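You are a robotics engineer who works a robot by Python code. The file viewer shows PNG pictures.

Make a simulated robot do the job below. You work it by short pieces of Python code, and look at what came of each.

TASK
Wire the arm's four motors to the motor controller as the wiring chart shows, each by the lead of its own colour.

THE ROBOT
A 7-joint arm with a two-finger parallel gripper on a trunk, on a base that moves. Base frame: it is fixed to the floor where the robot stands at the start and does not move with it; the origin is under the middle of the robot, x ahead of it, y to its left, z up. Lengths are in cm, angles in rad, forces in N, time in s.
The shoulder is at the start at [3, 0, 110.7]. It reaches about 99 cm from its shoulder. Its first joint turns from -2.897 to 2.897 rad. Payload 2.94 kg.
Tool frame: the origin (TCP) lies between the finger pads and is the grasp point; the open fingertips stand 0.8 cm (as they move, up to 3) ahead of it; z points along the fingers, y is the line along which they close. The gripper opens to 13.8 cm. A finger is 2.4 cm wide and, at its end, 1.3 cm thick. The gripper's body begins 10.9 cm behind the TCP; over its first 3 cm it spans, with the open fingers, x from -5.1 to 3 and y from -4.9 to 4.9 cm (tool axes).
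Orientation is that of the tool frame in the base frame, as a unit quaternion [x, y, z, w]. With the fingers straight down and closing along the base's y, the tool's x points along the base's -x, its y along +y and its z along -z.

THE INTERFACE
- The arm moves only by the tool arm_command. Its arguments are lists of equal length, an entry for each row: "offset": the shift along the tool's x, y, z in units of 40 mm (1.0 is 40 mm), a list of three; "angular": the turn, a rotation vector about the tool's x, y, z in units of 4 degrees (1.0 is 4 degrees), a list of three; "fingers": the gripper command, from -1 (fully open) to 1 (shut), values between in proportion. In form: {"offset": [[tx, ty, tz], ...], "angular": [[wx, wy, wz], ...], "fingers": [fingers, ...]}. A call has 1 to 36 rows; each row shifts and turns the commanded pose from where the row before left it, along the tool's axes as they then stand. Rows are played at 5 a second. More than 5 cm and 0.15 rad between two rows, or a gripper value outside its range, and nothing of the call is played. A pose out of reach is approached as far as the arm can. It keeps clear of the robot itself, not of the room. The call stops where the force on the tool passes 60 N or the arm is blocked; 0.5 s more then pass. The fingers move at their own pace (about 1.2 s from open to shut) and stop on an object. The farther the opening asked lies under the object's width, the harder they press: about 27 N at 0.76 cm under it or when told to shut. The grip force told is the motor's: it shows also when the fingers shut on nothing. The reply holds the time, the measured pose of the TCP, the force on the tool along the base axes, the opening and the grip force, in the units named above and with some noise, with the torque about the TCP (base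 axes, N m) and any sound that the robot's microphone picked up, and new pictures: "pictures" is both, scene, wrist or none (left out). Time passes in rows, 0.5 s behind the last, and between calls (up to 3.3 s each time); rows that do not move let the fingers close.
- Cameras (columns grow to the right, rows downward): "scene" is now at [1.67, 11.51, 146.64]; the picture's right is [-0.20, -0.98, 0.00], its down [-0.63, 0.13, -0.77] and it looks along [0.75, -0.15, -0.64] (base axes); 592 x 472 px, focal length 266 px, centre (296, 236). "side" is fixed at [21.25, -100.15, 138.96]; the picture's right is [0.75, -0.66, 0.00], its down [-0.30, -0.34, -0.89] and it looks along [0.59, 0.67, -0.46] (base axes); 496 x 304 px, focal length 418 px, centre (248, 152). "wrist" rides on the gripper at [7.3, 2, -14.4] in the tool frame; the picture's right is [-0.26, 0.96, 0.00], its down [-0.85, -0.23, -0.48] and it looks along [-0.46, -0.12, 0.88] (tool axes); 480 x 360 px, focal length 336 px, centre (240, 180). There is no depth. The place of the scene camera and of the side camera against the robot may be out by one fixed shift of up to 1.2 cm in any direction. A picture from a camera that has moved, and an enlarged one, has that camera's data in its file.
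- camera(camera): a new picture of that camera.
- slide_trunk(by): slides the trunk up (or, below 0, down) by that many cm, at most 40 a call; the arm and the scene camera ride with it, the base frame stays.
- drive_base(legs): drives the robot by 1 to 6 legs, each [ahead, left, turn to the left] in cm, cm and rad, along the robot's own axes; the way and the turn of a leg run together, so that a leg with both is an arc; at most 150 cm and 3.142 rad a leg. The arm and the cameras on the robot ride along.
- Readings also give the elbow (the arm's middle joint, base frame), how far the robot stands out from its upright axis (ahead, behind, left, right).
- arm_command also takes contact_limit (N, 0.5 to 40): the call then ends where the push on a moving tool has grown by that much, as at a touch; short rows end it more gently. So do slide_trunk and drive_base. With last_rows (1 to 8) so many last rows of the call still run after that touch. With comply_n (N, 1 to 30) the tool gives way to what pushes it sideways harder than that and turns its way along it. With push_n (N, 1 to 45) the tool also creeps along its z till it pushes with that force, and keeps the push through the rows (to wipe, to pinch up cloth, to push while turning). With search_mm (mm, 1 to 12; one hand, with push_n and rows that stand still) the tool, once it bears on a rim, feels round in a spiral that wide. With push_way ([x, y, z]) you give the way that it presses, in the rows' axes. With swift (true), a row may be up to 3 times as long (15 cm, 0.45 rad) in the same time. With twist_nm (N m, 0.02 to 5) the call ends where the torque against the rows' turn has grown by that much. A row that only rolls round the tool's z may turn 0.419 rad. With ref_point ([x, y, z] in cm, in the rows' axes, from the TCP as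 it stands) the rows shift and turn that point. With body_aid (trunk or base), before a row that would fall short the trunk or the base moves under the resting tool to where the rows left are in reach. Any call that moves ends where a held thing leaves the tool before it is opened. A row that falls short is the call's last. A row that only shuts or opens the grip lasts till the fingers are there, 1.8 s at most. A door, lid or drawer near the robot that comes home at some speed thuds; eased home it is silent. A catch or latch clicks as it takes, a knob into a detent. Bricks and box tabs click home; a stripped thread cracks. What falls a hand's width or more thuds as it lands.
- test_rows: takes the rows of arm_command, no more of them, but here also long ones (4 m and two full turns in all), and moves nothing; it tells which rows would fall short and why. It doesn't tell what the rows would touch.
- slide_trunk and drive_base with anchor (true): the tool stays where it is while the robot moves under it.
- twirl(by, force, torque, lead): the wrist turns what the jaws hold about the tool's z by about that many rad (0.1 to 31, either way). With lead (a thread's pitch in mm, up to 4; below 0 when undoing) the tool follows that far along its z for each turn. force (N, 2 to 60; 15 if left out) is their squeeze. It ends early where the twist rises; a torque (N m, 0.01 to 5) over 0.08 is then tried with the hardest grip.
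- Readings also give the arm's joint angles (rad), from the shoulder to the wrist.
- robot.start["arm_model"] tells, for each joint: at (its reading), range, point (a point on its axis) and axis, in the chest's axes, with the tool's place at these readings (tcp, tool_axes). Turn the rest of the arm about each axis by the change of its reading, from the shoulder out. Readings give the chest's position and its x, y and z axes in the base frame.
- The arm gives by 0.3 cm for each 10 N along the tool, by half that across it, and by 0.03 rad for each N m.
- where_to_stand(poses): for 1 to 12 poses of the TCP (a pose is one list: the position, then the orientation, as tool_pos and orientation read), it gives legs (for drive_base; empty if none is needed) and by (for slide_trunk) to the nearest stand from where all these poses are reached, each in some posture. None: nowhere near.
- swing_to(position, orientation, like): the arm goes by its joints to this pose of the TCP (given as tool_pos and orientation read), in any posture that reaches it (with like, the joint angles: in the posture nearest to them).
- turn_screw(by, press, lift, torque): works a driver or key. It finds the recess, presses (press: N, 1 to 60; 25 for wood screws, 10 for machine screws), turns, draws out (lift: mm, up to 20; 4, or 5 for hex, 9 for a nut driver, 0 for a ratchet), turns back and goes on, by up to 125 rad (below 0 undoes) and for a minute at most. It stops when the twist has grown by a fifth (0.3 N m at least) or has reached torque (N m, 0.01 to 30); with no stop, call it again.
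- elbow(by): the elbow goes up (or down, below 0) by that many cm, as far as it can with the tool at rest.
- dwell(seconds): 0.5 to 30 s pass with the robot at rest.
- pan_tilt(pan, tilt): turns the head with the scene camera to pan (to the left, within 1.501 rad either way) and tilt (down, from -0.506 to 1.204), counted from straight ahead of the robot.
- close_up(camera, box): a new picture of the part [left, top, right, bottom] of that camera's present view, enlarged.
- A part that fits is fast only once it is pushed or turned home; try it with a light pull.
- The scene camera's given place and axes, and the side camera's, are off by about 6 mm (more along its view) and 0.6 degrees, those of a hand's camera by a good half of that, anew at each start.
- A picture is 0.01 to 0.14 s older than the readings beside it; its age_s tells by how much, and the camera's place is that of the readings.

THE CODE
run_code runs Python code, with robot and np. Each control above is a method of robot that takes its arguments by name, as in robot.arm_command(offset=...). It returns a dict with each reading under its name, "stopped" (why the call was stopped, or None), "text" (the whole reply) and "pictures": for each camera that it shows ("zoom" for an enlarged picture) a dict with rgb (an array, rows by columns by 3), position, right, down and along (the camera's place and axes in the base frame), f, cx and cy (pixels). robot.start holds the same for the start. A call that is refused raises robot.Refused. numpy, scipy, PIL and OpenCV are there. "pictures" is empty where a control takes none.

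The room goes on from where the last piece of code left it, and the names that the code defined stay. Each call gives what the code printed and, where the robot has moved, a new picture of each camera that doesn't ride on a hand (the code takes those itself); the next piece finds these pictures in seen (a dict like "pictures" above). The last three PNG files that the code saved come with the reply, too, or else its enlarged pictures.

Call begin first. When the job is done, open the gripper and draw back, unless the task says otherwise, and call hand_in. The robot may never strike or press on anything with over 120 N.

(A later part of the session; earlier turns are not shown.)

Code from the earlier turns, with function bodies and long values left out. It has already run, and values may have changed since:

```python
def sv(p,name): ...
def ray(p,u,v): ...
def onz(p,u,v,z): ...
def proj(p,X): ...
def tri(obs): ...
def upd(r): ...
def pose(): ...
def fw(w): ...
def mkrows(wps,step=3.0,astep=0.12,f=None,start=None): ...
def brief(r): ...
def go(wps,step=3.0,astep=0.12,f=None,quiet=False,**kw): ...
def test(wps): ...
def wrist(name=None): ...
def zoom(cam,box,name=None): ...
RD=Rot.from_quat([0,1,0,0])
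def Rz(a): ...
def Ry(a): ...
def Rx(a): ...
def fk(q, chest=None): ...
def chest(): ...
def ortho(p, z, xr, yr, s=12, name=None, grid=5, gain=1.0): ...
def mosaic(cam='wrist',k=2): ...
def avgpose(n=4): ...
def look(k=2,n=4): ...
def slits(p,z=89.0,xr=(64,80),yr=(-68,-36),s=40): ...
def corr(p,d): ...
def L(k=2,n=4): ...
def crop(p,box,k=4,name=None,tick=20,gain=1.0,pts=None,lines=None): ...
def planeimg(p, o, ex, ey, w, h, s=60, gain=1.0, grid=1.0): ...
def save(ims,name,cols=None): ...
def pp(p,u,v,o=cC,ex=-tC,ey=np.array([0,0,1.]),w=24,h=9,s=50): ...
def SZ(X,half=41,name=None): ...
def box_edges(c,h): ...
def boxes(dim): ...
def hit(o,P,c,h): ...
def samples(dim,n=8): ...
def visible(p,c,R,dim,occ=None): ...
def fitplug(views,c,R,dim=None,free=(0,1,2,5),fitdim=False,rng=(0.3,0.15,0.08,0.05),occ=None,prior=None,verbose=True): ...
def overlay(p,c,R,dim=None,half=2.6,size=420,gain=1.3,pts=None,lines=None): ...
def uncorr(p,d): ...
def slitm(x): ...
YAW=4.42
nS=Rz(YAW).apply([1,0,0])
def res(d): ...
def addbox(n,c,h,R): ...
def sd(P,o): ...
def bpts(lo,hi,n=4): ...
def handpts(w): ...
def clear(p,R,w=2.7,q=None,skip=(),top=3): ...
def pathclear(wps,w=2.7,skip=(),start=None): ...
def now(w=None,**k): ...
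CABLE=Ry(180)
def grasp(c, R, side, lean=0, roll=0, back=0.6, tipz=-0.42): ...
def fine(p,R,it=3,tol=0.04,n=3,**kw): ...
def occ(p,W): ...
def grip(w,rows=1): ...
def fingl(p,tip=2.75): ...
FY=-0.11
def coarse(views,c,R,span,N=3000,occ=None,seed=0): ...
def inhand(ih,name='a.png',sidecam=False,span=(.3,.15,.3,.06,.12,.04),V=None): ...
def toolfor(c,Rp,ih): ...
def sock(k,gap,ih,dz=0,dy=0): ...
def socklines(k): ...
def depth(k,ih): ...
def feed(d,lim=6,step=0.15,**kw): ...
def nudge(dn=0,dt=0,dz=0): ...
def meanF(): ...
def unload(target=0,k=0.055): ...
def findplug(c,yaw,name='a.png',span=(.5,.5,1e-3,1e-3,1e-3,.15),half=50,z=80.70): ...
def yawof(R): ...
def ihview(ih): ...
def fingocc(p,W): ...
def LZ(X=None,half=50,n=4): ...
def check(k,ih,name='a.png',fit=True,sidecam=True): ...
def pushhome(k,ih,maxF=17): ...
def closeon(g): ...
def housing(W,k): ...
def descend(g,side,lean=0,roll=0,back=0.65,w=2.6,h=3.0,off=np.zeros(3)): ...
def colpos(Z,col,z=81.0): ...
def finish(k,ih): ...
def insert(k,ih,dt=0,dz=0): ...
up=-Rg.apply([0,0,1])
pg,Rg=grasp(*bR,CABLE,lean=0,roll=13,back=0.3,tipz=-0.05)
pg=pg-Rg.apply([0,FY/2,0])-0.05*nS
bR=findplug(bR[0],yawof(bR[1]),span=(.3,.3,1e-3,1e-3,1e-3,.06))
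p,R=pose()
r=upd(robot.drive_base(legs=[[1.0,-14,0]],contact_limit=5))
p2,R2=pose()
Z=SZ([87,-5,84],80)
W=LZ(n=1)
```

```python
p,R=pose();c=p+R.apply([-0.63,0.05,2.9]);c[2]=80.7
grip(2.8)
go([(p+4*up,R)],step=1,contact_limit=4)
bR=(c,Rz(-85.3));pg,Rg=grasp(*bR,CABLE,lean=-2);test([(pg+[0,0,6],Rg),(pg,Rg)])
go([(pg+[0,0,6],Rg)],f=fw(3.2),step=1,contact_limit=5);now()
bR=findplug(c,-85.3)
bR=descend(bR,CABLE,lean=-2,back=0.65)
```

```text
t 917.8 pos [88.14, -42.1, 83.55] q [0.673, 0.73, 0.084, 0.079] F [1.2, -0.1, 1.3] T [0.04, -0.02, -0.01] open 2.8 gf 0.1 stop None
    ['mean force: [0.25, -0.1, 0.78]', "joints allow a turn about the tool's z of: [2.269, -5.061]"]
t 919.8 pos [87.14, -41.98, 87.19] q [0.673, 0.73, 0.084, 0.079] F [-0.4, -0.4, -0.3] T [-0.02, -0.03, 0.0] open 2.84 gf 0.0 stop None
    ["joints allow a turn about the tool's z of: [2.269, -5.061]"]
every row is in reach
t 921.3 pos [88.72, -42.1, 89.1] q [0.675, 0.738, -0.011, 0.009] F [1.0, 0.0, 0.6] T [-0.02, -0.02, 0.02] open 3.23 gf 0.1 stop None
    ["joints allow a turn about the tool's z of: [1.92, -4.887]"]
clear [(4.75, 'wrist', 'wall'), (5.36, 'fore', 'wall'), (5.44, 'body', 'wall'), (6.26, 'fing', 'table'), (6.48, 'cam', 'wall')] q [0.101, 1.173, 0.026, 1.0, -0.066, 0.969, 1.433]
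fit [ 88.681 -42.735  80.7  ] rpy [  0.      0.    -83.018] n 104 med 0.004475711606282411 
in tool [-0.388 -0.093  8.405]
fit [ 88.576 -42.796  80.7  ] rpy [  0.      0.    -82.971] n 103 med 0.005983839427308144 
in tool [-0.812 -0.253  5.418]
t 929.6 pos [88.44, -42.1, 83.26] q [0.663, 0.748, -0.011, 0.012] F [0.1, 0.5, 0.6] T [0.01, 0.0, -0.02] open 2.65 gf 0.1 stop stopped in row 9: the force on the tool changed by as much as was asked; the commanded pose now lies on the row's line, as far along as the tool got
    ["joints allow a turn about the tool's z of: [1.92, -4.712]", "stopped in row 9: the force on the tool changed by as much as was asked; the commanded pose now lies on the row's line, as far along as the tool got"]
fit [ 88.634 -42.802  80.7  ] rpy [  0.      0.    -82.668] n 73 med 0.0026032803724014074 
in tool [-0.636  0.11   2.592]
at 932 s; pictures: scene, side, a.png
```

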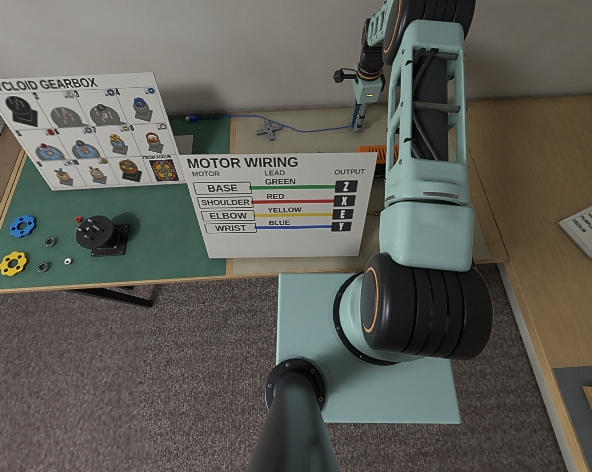

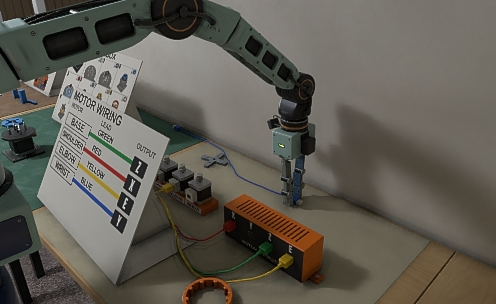

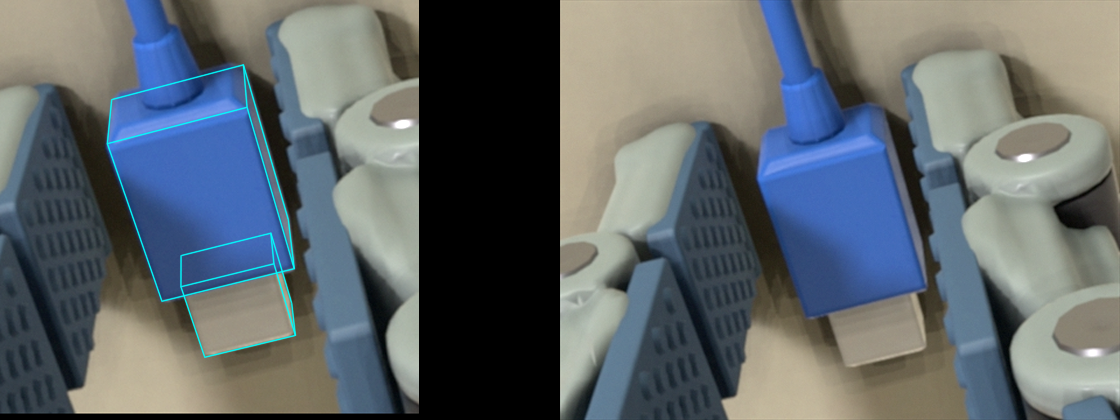

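```python
IH,i1=closeon(bR)
p,R=pose()
wps=[(p+[0,0.3,4],R),([87.5,-38,103],R),([85,-31,113],R),([73.5,-26.5,114],Rz(-15)*R),([63,-20,115],Rz(-30)*R),([61,-21,119],Rz(-30)*R)];pathclear(wps,1.7);test(wps)
go(wps,step=1.2,contact_limit=3);now()
save([i1,ihview(IH)],'a.png')
Z=SZ([80,-5,86],80);crop(Z,[0,0,496,304],2,'b.png',tick=0,gain=1.6);
```

```text
t 933.8 pos [88.64, -42.16, 83.39] q [0.663, 0.748, -0.011, 0.012] F [-0.1, -0.5, 0.0] T [0.0, 0.01, -0.03] open 1.9 gf 0.7 stop None
    ['mean force: [-0.11, -0.17, 0.04]', "joints allow a turn about the tool's z of: [1.92, -4.712]"]
t 934.6 pos [88.64, -42.16, 83.38] q [0.663, 0.748, -0.011, 0.012] F [1.0, -0.1, -0.2] T [0.0, -0.02, -0.01] open 1.7 gf 26.2 stop None
    ['mean force: [-0.01, 0.13, 0.25]', "joints allow a turn about the tool's z of: [1.92, -4.712]"]
fit [ 88.536 -42.801  80.69 ] rpy [  0.033  -0.066 -82.295] n 37 med 0.0038148648080286534 
in hand [-0.548 -0.04   2.709] [-0.536 -0.179  2.709] [-179.91    -1.799  179.189]
 -> [ 88.64 -41.86  87.38] [(1.87, 'fing', 'table'), (4.93, 'wrist', 'wall'), (5.49, 'body', 'wall')]
 -> [ 87.5 -38.  103. ] [(5.01, 'wrist', 'wall'), (5.56, 'body', 'wall'), (5.96, 'fing', 'table')]
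 -> [ 85. -31. 113.] [(5.99, 'wrist', 'wall'), (6.54, 'body', 'wall'), (7.72, 'fing', 'wall')]
 -> [ 73.5 -26.5 114. ] [(8.93, 'wrist', 'wall'), (9.59, 'body', 'wall'), (10.65, 'cam', 'wall')]
 -> [ 63. -20. 115.] [(7.05, 'fing', 'chart'), (15.67, 'fing', 'strutR'), (17.79, 'fing', 'strutL')]
 -> [ 61. -21. 119.] [(7.58, 'fing', 'chart'), (15.96, 'fing', 'strutR'), (18.34, 'fing', 'strutL')]
every row is in reach
t 961.3 pos [60.7, -20.91, 118.71] q [0.834, 0.552, -0.012, 0.011] F [-0.3, 0.0, 0.3] T [-0.02, 0.03, -0.04] open 1.7 gf 26.6 stop None
    ["joints allow a turn about the tool's z of: [0.524, -5.411]"]
clear [(9.3, 'fing', 'chart'), (17.0, 'fing', 'strutR'), (19.95, 'fing', 'strutL'), (22.47, 'body', 'chart'), (23.77, 'box', 'chart')] q [-0.394, 0.106, 0.002, 1.908, -0.031, 1.147, 2.382]
at 962 s; pictures: scene, side, a.png, b.png
```

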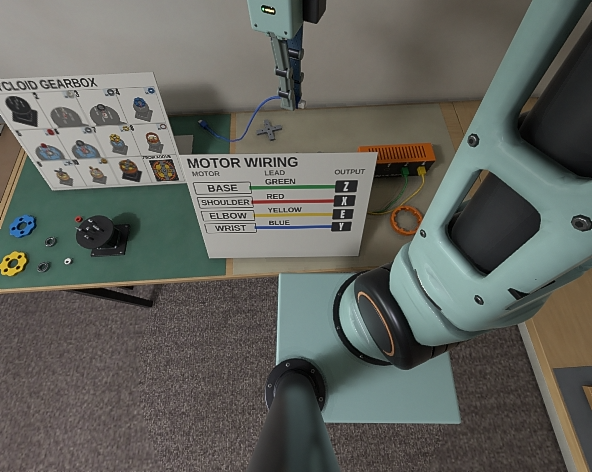

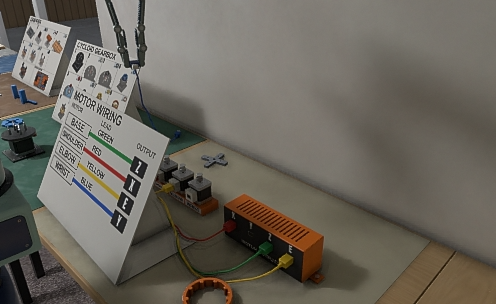

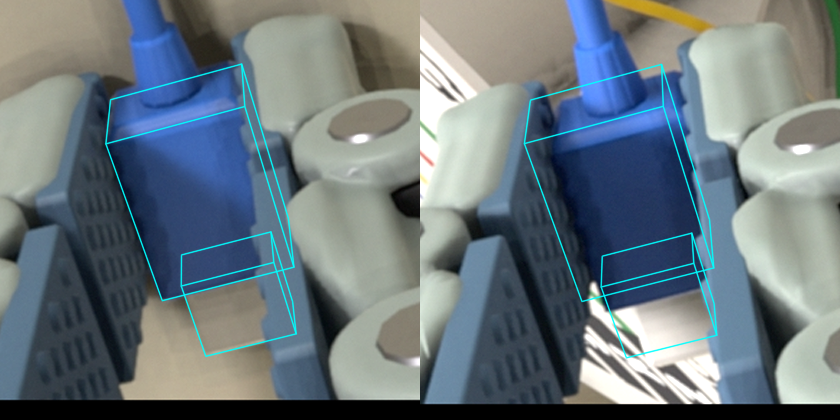

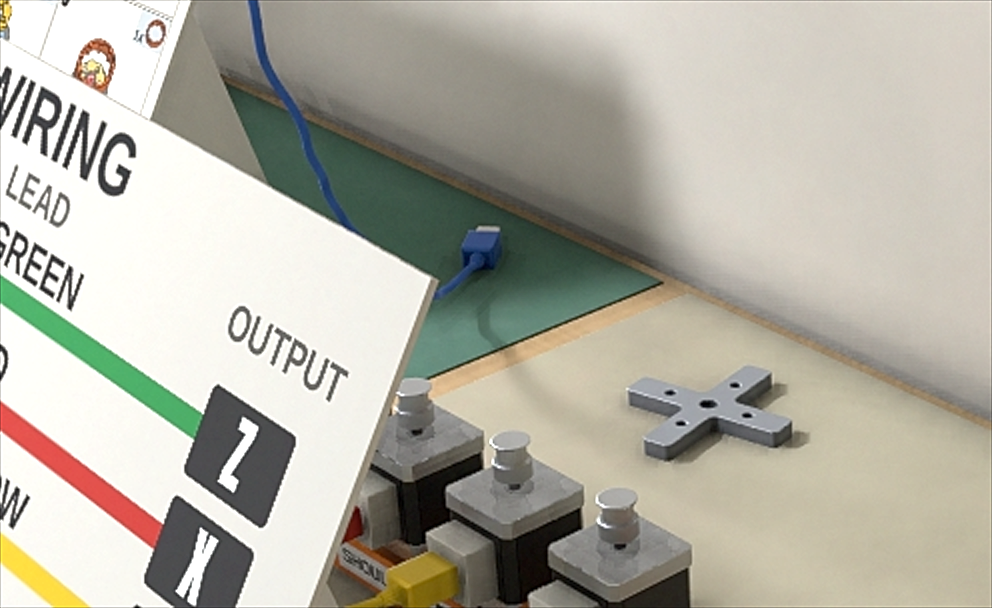

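```python
print(onz(Z,241,124,80.9))
p,R=pose()
wps=[([57,-26,120],R),([57,-30,121],Rz(10)*R)];pathclear(wps,1.7);test(wps)
go(wps,step=1.0,contact_limit=3);now()
Z=SZ([78,-8,86],80);crop(Z,[0,0,496,304],2,'b.png',tick=0,gain=1.6);
Sc=zoom('scene',[170,90,310,200]);sv(Sc,'a.png')
```

```text
[88.71  10.106 80.9  ]
 -> [ 57. -26. 120.] [(9.36, 'fing', 'chart'), (15.46, 'fing', 'strutR'), (20.59, 'fing', 'strutL')]
 -> [ 57. -30. 121.] [(10.49, 'fing', 'chart'), (15.5, 'fing', 'strutR'), (24.07, 'body', 'chart')]
every row is in reach
t 968.4 pos [57.01, -29.96, 121.06] q [0.782, 0.623, -0.012, 0.014] F [0.8, 0.1, 0.0] T [0.0, -0.03, 0.0] open 1.7 gf 26.6 stop None
    ["joints allow a turn about the tool's z of: [0.873, -6.109]"]
clear [(11.21, 'fing', 'chart'), (16.02, 'fing', 'strutR'), (24.78, 'body', 'chart'), (26.11, 'box', 'chart'), (27.67, 'fing', 'strutL')] q [1.539, 0.318, 1.948, 2.053, -0.346, 1.246, 2.344]
at 968 s; pictures: scene, side, b.png, a.png
```

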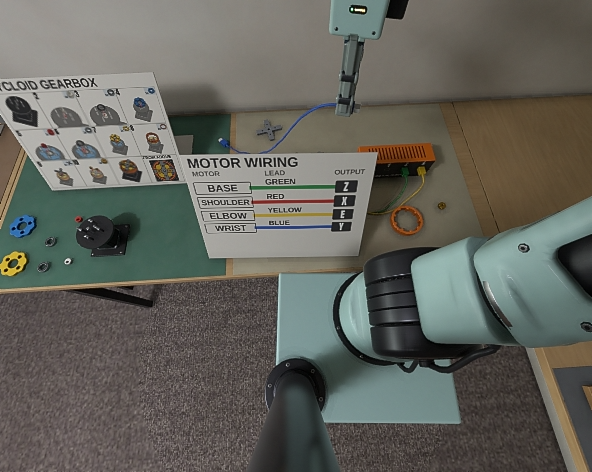

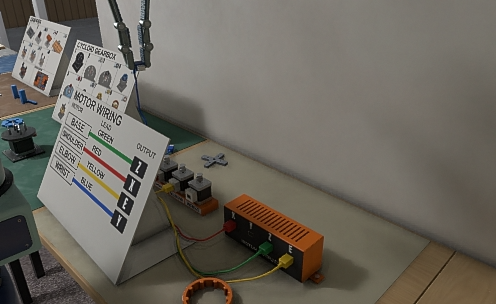

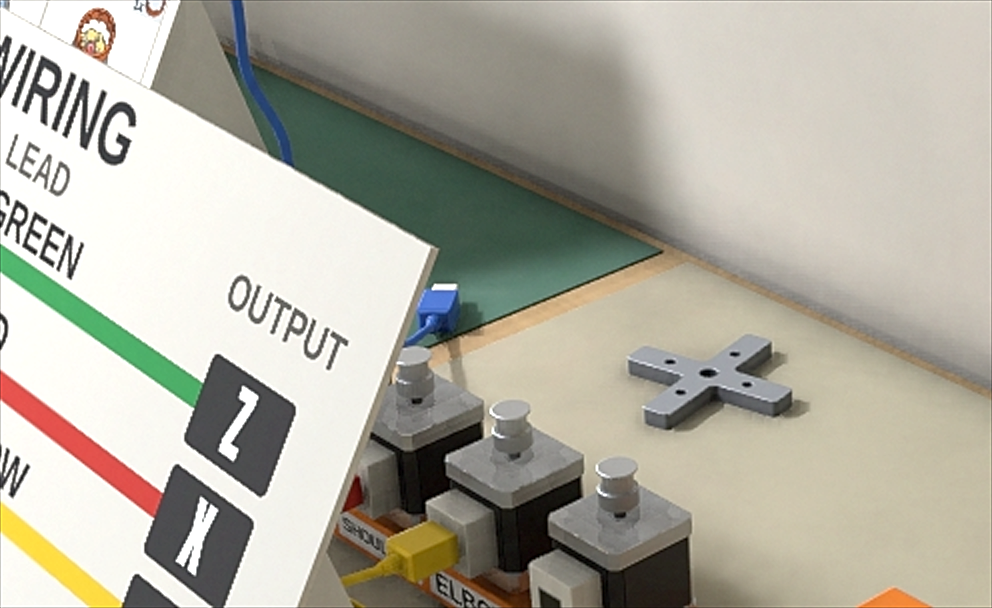

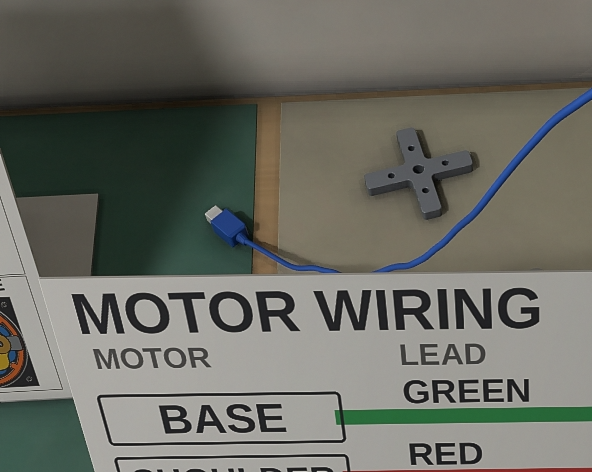

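```python
print(onz(Z,219,154,80.9))
p,R=pose();Rv=Rz(YAW)*Ry(-2)*CABLE
wps=[([66,-34,118],Rz(-95)*Rv),([76,-40,112],Rz(-85)*Rv),([77,-46,102],Rz(-75)*Rv)];pathclear(wps,1.7);test(wps)
go(wps,step=1.2,contact_limit=3);now()
IHb,V=inhand((np.array([-0.56,0.0,2.6]),(Ry(-2)*CABLE).inv()),'a.png',sidecam=True,span=(.2,.25,.25,.04,.06,.02))
Z=SZ([76,-25,86],90);crop(Z,[0,0,496,304],2,'b.png',tick=0,gain=1.6);
```

```text
[81.    2.37 80.9 ]
 -> [ 66. -34. 118.] [(10.33, 'fing', 'chart'), (15.55, 'fing', 'strutR'), (22.21, 'body', 'chart')]
 -> [ 76. -40. 112.] [(11.37, 'fing', 'chart'), (16.74, 'fing', 'strutR'), (17.45, 'wrist', 'wall')]
 -> [ 77. -46. 102.] [(11.01, 'fing', 'ctl'), (16.11, 'body', 'chart'), (16.23, 'fing', 'chart')]
every row is in reach
t 982.9 pos [76.99, -46.01, 101.76] q [0.577, 0.817, -0.01, 0.011] F [0.5, -0.4, -0.5] T [0.04, -0.02, 0.0] open 1.7 gf 27.1 stop None
    ["joints allow a turn about the tool's z of: [2.618, -4.887]"]
clear [(10.78, 'fing', 'ctl'), (16.09, 'body', 'chart'), (16.95, 'body', 'wall'), (16.96, 'wrist', 'wall'), (17.18, 'fing', 'chart')] q [0.84, 0.934, 1.026, 1.606, -0.902, 1.122, 1.662]
fit [ 77.127 -46.461  99.3  ] rpy [  1.547  -1.776 -70.203] n 142 med 0.010220755104308737 
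in hand [-0.395 -0.016  2.461] tool in plug rpy [-1.697 -0.015 -0.257] tip [-2.62  -0.006  2.461]
at 985 s; pictures: scene, side, a.png, b.png
```

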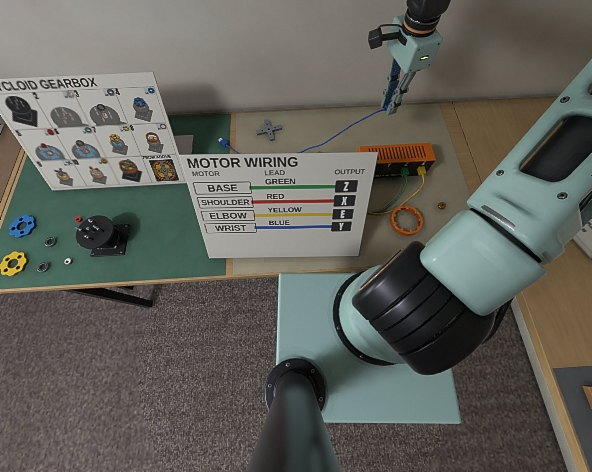

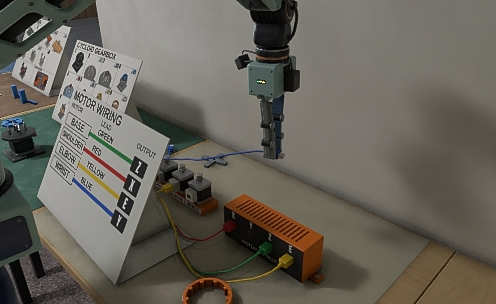

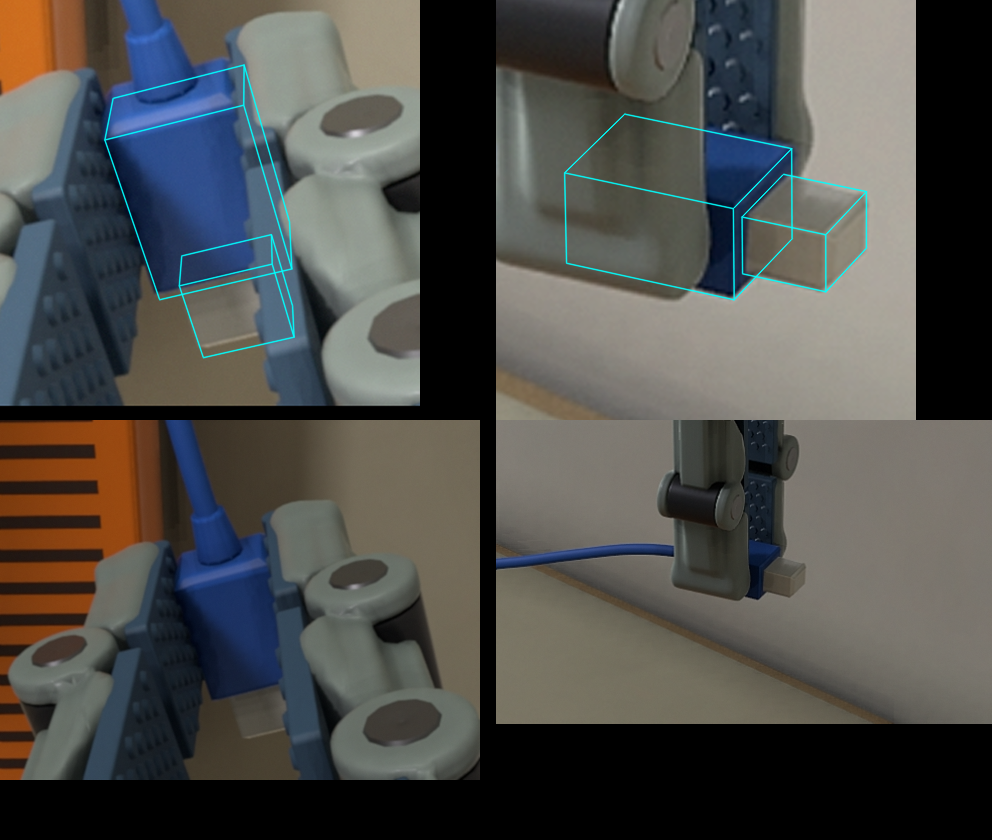

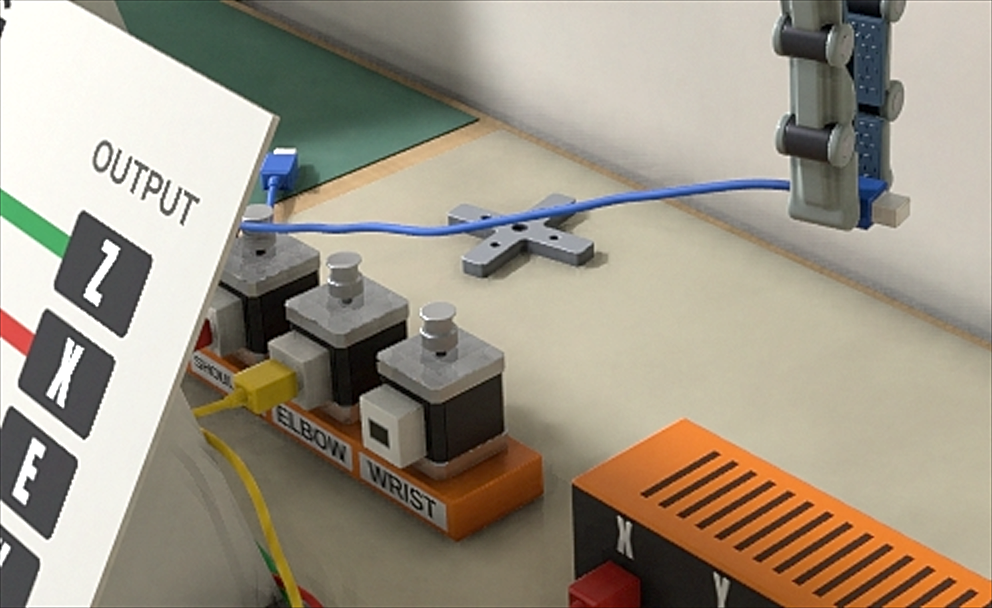

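```python
IH=(np.array([-0.47,-0.03,2.56]),(Rx(-0.5)*Ry(-1.0)*CABLE).inv())
pi,Ri=sock('Y',0.6,IH,dz=-0.03);print(pi)
wps=[([74,-43,108],Rz(-65)*Ri),([65,-43.5,108],Rz(-35)*Ri),([64,-47,102],Rz(-10)*Ri)];pathclear(wps+[(pi+[0,0,7],Ri),(pi,Ri)],1.7);test(wps+[(pi+[0,0,7],Ri),(pi,Ri)])
go(wps,step=1.0,contact_limit=3);now()
Z=SZ([70,-28,86],90);crop(Z,[0,0,496,304],2,'b.png',tick=0,gain=1.6);
```

```text
[ 64.631 -49.517  87.366]
 -> [ 74. -43. 108.] [(11.77, 'fing', 'ctl'), (14.24, 'fing', 'chart'), (15.89, 'body', 'chart')]
 -> [ 65.  -43.5 108. ] [(7.73, 'fing', 'chart'), (13.25, 'body', 'chart'), (14.76, 'cam', 'chart')]
 -> [ 64. -47. 102.] [(7.1, 'fing', 'chart'), (7.66, 'body', 'chart'), (9.67, 'cam', 'chart')]
 -> [ 64.631 -49.517  94.366] [(4.02, 'fing', 'ctl'), (6.04, 'body', 'chart'), (7.22, 'cam', 'chart')]
 -> [ 64.631 -49.517  87.366] [(1.94, 'fing', 'ctl'), (4.53, 'fing', 'table'), (6.68, 'body', 'chart')]
every row is in reach
t 994.9 pos [64.0, -46.95, 101.98] q [0.051, 0.999, -0.005, 0.009] F [0.4, 0.0, -0.1] T [0.01, 0.01, -0.05] open 1.7 gf 27.2 stop None
    ["joints allow a turn about the tool's z of: [4.189, -3.84]"]
clear [(7.08, 'fing', 'chart'), (7.62, 'body', 'chart'), (9.61, 'cam', 'chart'), (11.24, 'fing', 'ctl'), (13.47, 'box', 'chart')] q [1.271, 0.911, 1.337, 2.082, -1.066, 1.086, 0.714]
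at 995 s; pictures: scene, side, b.png
```

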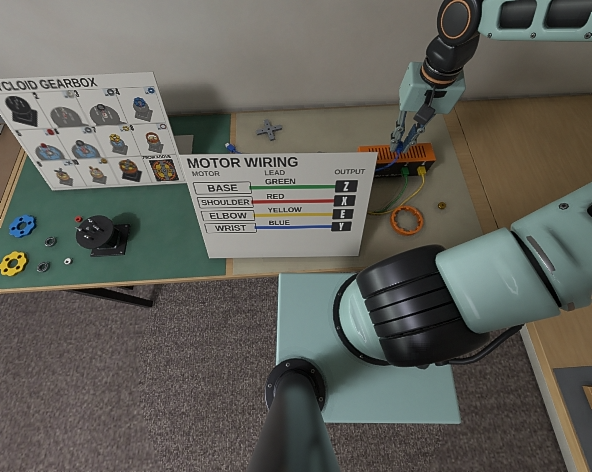

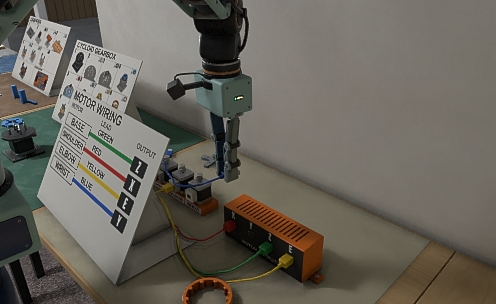

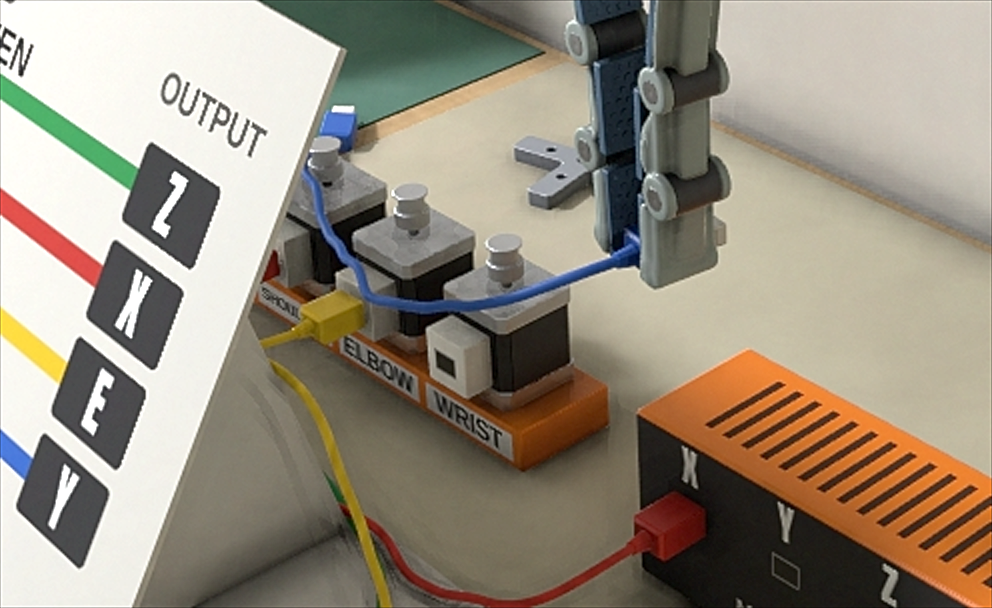

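```python
IH=(np.array([-0.47,-0.03,2.56]),(Rx(-0.3)*Ry(-2.0)*CABLE).inv())
pi,Ri=sock('Y',0.6,IH,dz=-0.03);print(pi)
wps=[(pi+[-0.3,0,7],Ri),(pi+[0,0,2.5],Ri),(pi,Ri)]
go(wps,step=1.0,contact_limit=3.5);fine(pi,Ri,it=2,n=1);now()
W=check('Y',IH)
```

```text
[ 64.587 -49.529  87.357]
t 1001.3 pos [64.5, -49.6, 87.37] q [-0.04, 0.999, -0.001, 0.017] F [-0.7, -0.2, 0.3] T [0.02, 0.0, 0.0] open 1.7 gf 27.0 stop None
    ["joints allow a turn about the tool's z of: [4.363, -3.665]"]
fine err [-0.093 -0.019 -0.093] [-0.122 -0.067 -0.181] F [-0.6, 0.8, 0.6]
clear [(1.91, 'fing', 'ctl'), (4.6, 'fing', 'table'), (6.75, 'body', 'chart'), (6.9, 'cam', 'chart'), (8.85, 'wrist', 'chart')] q [1.164, 1.166, 1.037, 2.04, -1.431, 0.911, 0.66]
tip-socket (n,t,z) [-0.509 -0.002  0.06 ] rpy [-0.116  0.066 -0.185]
tip-socket (n,t,z) [-0.552 -0.182  0.06 ] rpy [-0.153  0.115 -1.271]
at 1006 s; pictures: scene, side, a.png
```

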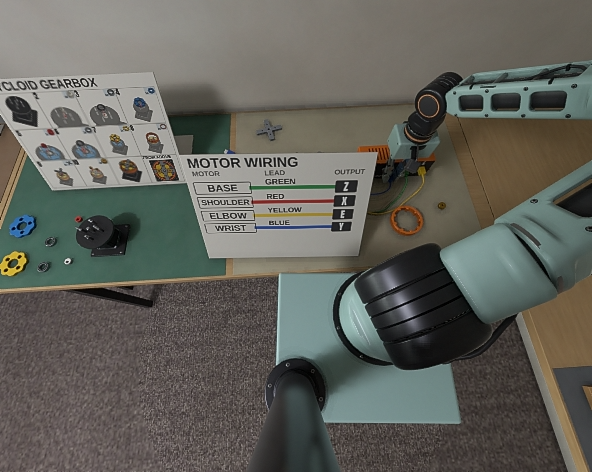

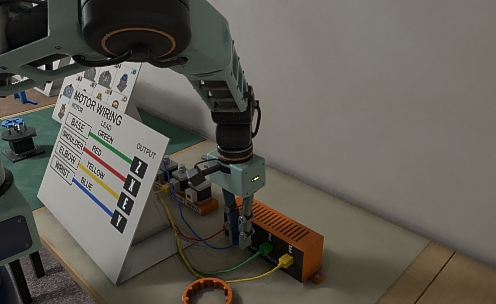

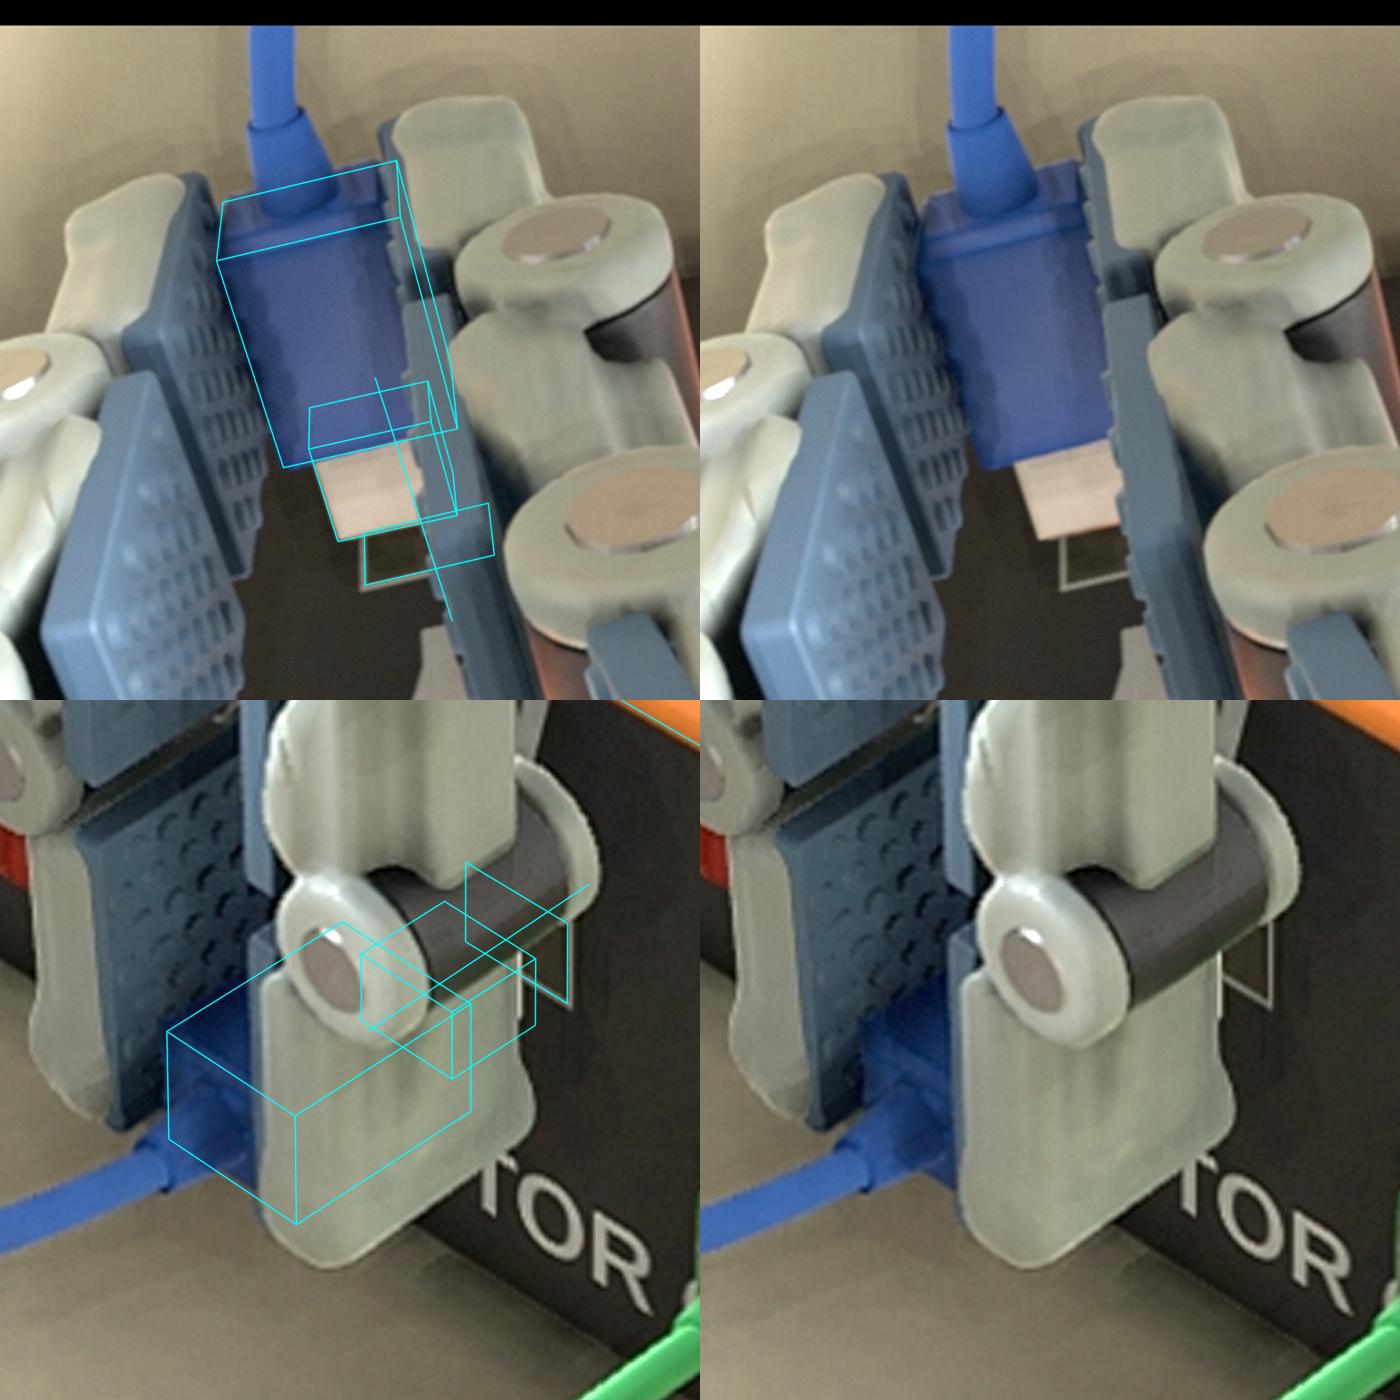

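```python
ok=insert('Y',IH,0.13,-0.15);print(ok)
W=check('Y',IH,fit=False)
```

```text
tip (n,t,z) [-0.337  0.015 -0.147] F(n,t,z) [-0.062 -0.798  0.3  ] ['mean force: [0.44, -0.3, -0.19]']
t 1010.3 pos [65.49, -49.49, 87.26] q [-0.037, 0.999, -0.003, 0.015] F [-1.2, -0.2, 0.4] T [0.03, 0.0, 0.01] open 1.7 gf 27.1 stop stopped in row 7: the force on the tool changed by as much as was asked; the commanded pose now lies on the row's line, as far along as the tool got
    ["joints allow a turn about the tool's z of: [4.363, -3.665]", "stopped in row 7: the force on the tool changed by as much as was asked; the commanded pose now lies on the row's line, as far along as the tool got"]
tip (n,t,z) [ 0.295 -0.043 -0.133] F(n,t,z) [-0.698  0.054 -2.1  ] ['mean force: [-0.35, 0.15, -0.44]']
rim [-0.742  0.268 -0.48 ]
t 1015.3 pos [65.83, -49.42, 87.27] q [-0.036, 0.999, -0.003, 0.015] F [-0.3, -0.4, -0.4] T [0.02, 0.0, -0.01] open 1.7 gf 27.1 stop stopped in row 7: the force on the tool changed by as much as was asked; the commanded pose now lies on the row's line, as far along as the tool got
    ["joints allow a turn about the tool's z of: [4.363, -3.665]", "stopped in row 7: the force on the tool changed by as much as was asked; the commanded pose now lies on the row's line, as far along as the tool got"]
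tip (n,t,z) [ 0.634 -0.006 -0.131] F(n,t,z) [ 0.329 -0.928 -0.1  ] ['mean force: [0.23, 0.34, -0.27]']
t 1017.6 pos [65.82, -49.42, 87.26] q [-0.036, 0.999, -0.003, 0.016] F [-6.1, 0.8, 3.5] T [0.0, 0.09, 0.02] open 1.7 gf 26.8 stop None
    ["joints allow a turn about the tool's z of: [4.363, -3.665]"]
  F [-6.392  0.604  3.2  ]
t 1019.7 pos [65.97, -49.4, 87.27] q [-0.035, 0.999, -0.003, 0.012] F [-8.7, -1.6, -0.5] T [-0.08, 0.23, -0.09] open 1.7 gf 26.7 stop None
    ["joints allow a turn about the tool's z of: [4.363, -3.665]"]
  F [-8.785 -0.765 -0.45 ]
t 1021.7 pos [66.28, -49.41, 87.33] q [-0.035, 0.999, -0.003, 0.012] F [-8.1, -1.9, -1.1] T [-0.03, 0.26, -0.01] open 1.7 gf 27.1 stop None
    ["joints allow a turn about the tool's z of: [4.363, -3.665]", 'heard: snap']
  F [-8.965 -0.501 -1.26 ]
SNAP
tip (n,t,z) [ 1.068 -0.035 -0.088] F(n,t,z) [-8.782 -0.725 -0.6  ] ['mean force: [-8.68, -1.11, -1.06]']
t 1024.9 pos [66.43, -49.19, 87.28] q [-0.035, 0.999, -0.004, 0.011] F [-11.1, -1.7, -1.2] T [-0.04, 0.24, 0.02] open 1.7 gf 27.0 stop None
    ["joints allow a turn about the tool's z of: [4.363, -3.665]"]
tip (n,t,z) [ 1.229  0.167 -0.143] F(n,t,z) [-10.139  -0.119  -0.6  ] ['mean force: [-9.96, -1.28, -0.48]']
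F [ 3.019 -0.384 -0.71 ]
tip (n,t,z) [ 1.235  0.165 -0.122] F(n,t,z) [ 3.436 -0.968 -1.7  ] ['mean force: [2.9, -0.44, -0.36]']
F [-0.478  0.177 -0.17 ]
tip (n,t,z) [ 1.23   0.17  -0.129] F(n,t,z) [ 0.33   0.376 -0.3  ] ['mean force: [-0.59, -0.31, -0.24]']
True
tip-socket (n,t,z) [ 1.23   0.17  -0.129] rpy [-0.122 -0.164 -0.299]
at 1042 s; pictures: scene, side, a.png
```

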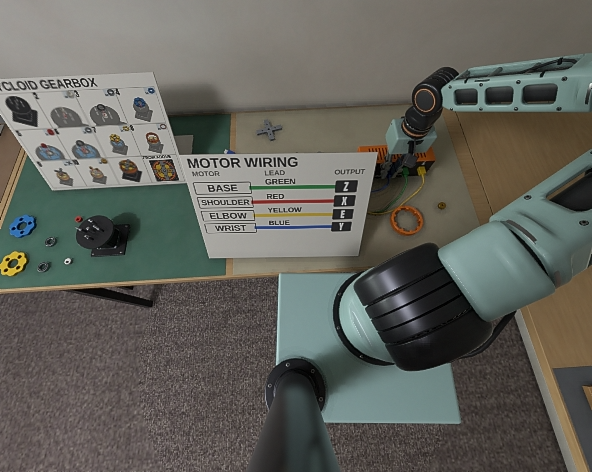

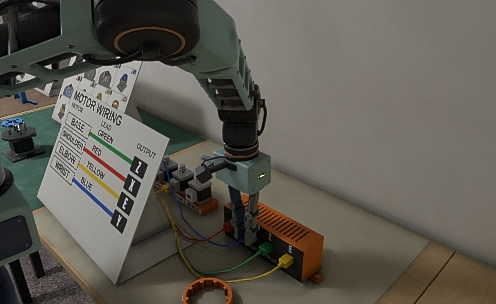

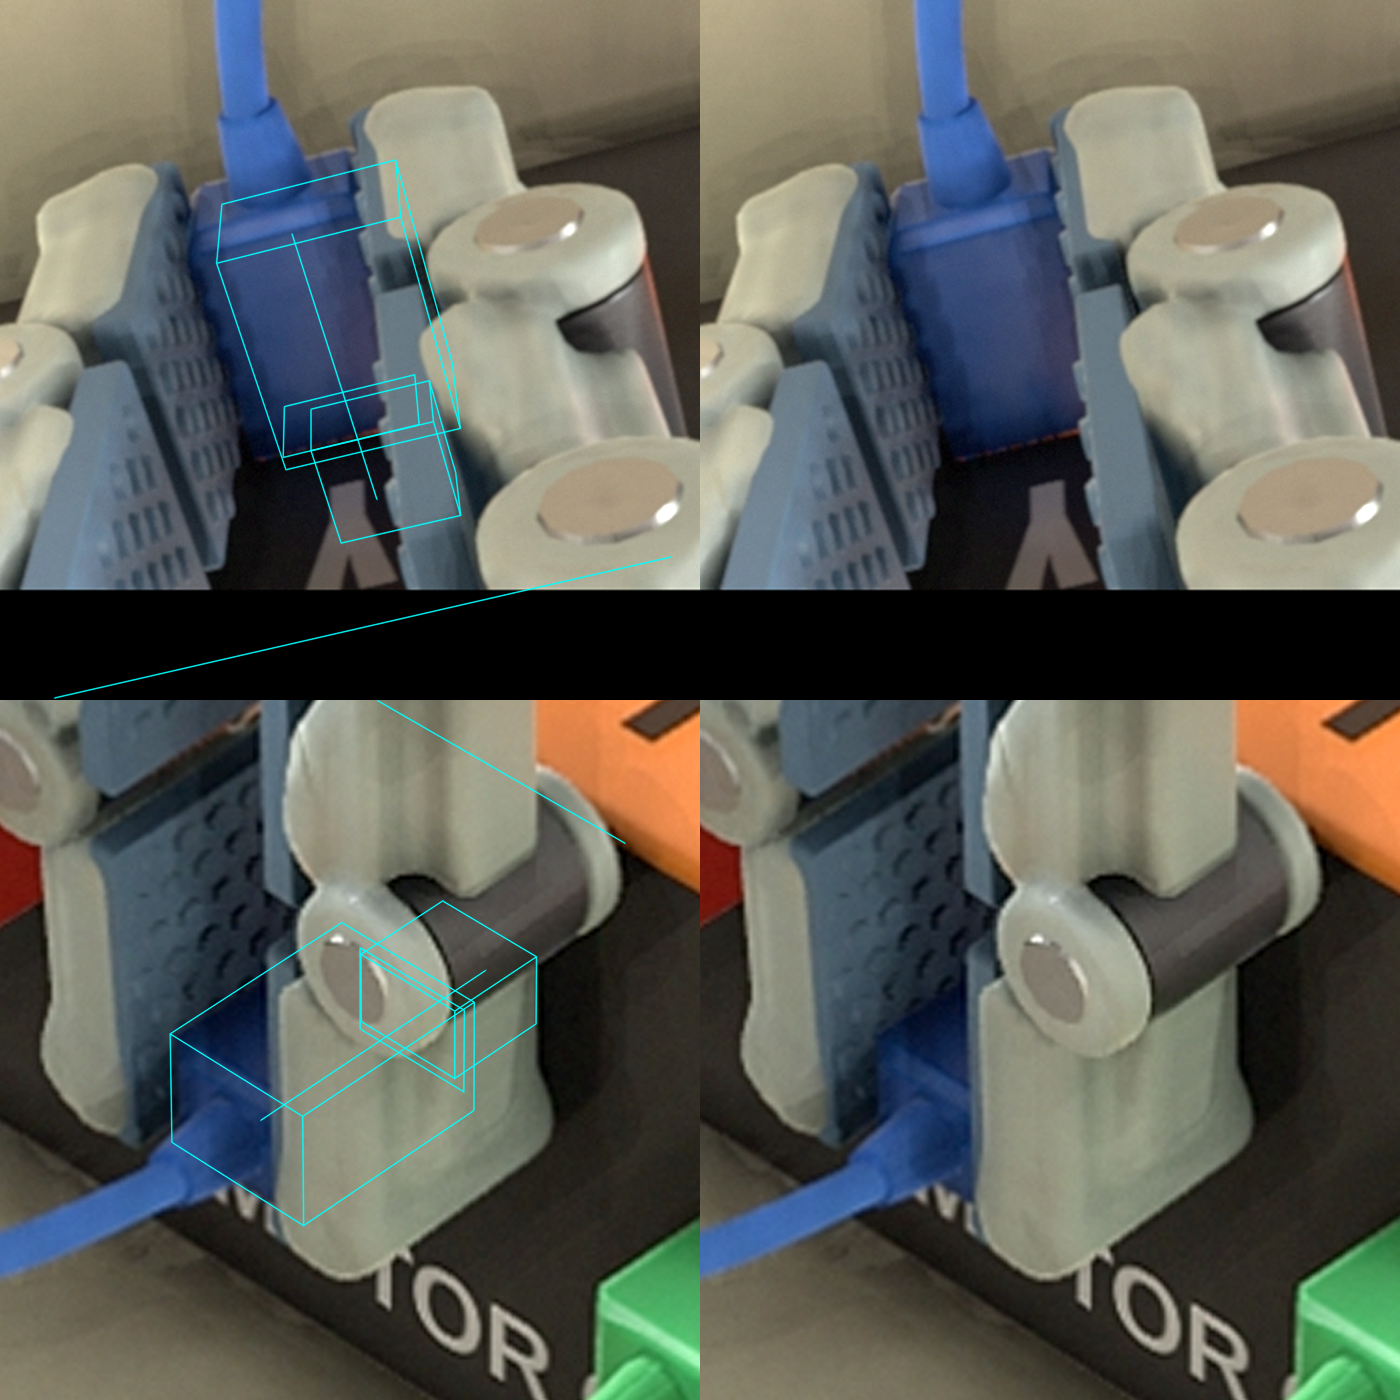

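```python
grip(2.7)
p,R=pose()
wps=[(p+[-0.3,0,3],R),(p+[-0.8,0,8],R),([72,-50,110],R),([72,-50,113],Rz(-60)*RD)];pathclear(wps,2.7)
go(wps[:2],step=1,contact_limit=5);go(wps[2:],f=fw(8));
r=upd(robot.elbow(by=15));print(r['joint angles'],r['elbow'],r['stopped'])
r=upd(robot.drive_base(legs=[[-3.2,36,0]])); print(r['robot x, y, heading'],r['tool_pos'],r['stopped'])
r=go([([73,-8,108],Rz(-110)*RD)]);now()
G1=L(2,1);sv(G1,'a.png');ortho(G1,80.7,(55,98),(-45,15),18,'b.png',gain=1.4);
```

```text
t 1042.5 pos [66.4, -49.2, 87.25] q [-0.036, 0.999, -0.003, 0.019] F [0.4, -0.9, 0.3] T [-0.01, 0.0, -0.01] open 2.69 gf 0.1 stop None
    ['mean force: [0.12, 0.2, -0.03]', "joints allow a turn about the tool's z of: [4.363, -3.665]"]
 -> [ 66.1  -49.2   90.25] [(0.42, 'fing', 'ctl'), (5.39, 'fing', 'table'), (6.6, 'cam', 'chart')]
 -> [ 65.6  -49.2   95.25] [(0.92, 'fing', 'ctl'), (6.57, 'cam', 'chart'), (6.99, 'body', 'chart')]
 -> [ 72. -50. 110.] [(5.65, 'fing', 'ctl'), (7.48, 'body', 'chart'), (7.98, 'cam', 'chart')]
 -> [ 72. -50. 113.] [(15.93, 'fing', 'chart'), (19.22, 'body', 'chart'), (19.25, 'fing', 'ctl')]
t 1046.2 pos [65.6, -49.33, 95.26] q [-0.036, 0.999, -0.003, 0.019] F [-0.7, -0.1, -0.1] T [0.0, -0.02, -0.04] open 2.75 gf 0.0 stop None
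    ["joints allow a turn about the tool's z of: [4.363, -3.491]"]
t 1049.8 pos [72.01, -50.01, 113.02] q [0.499, 0.866, -0.001, -0.002] F [1.2, -0.2, 0.0] T [-0.01, -0.02, -0.01] open 7.96 gf 0.1 stop None
    ["joints allow a turn about the tool's z of: [2.094, -4.538]"]
[0.646, 0.466, 0.473, 1.639, -0.232, 1.096, 0.937] [39.63, -45.81, 153.31] None
[17.4, 0.34, -0.002] [68.73, -13.7, 112.91] None
t 1057.1 pos [72.88, -8.15, 108.17] q [0.82, 0.573, 0.001, -0.001] F [-1.0, 0.0, 0.6] T [-0.01, 0.02, 0.0] open 7.96 gf 0.1 stop None
    ["joints allow a turn about the tool's z of: [1.92, -5.585]"]
clear [(10.5, 'fing', 'chart'), (14.54, 'fing', 'strutL'), (15.87, 'fing', 'pBASE'), (16.33, 'body', 'chart'), (16.54, 'cam', 'wall')] q [0.349, 0.571, 0.255, 1.58, -0.159, 1.012, 1.88]
at 1058 s; pictures: scene, side, a.png, b.png
```

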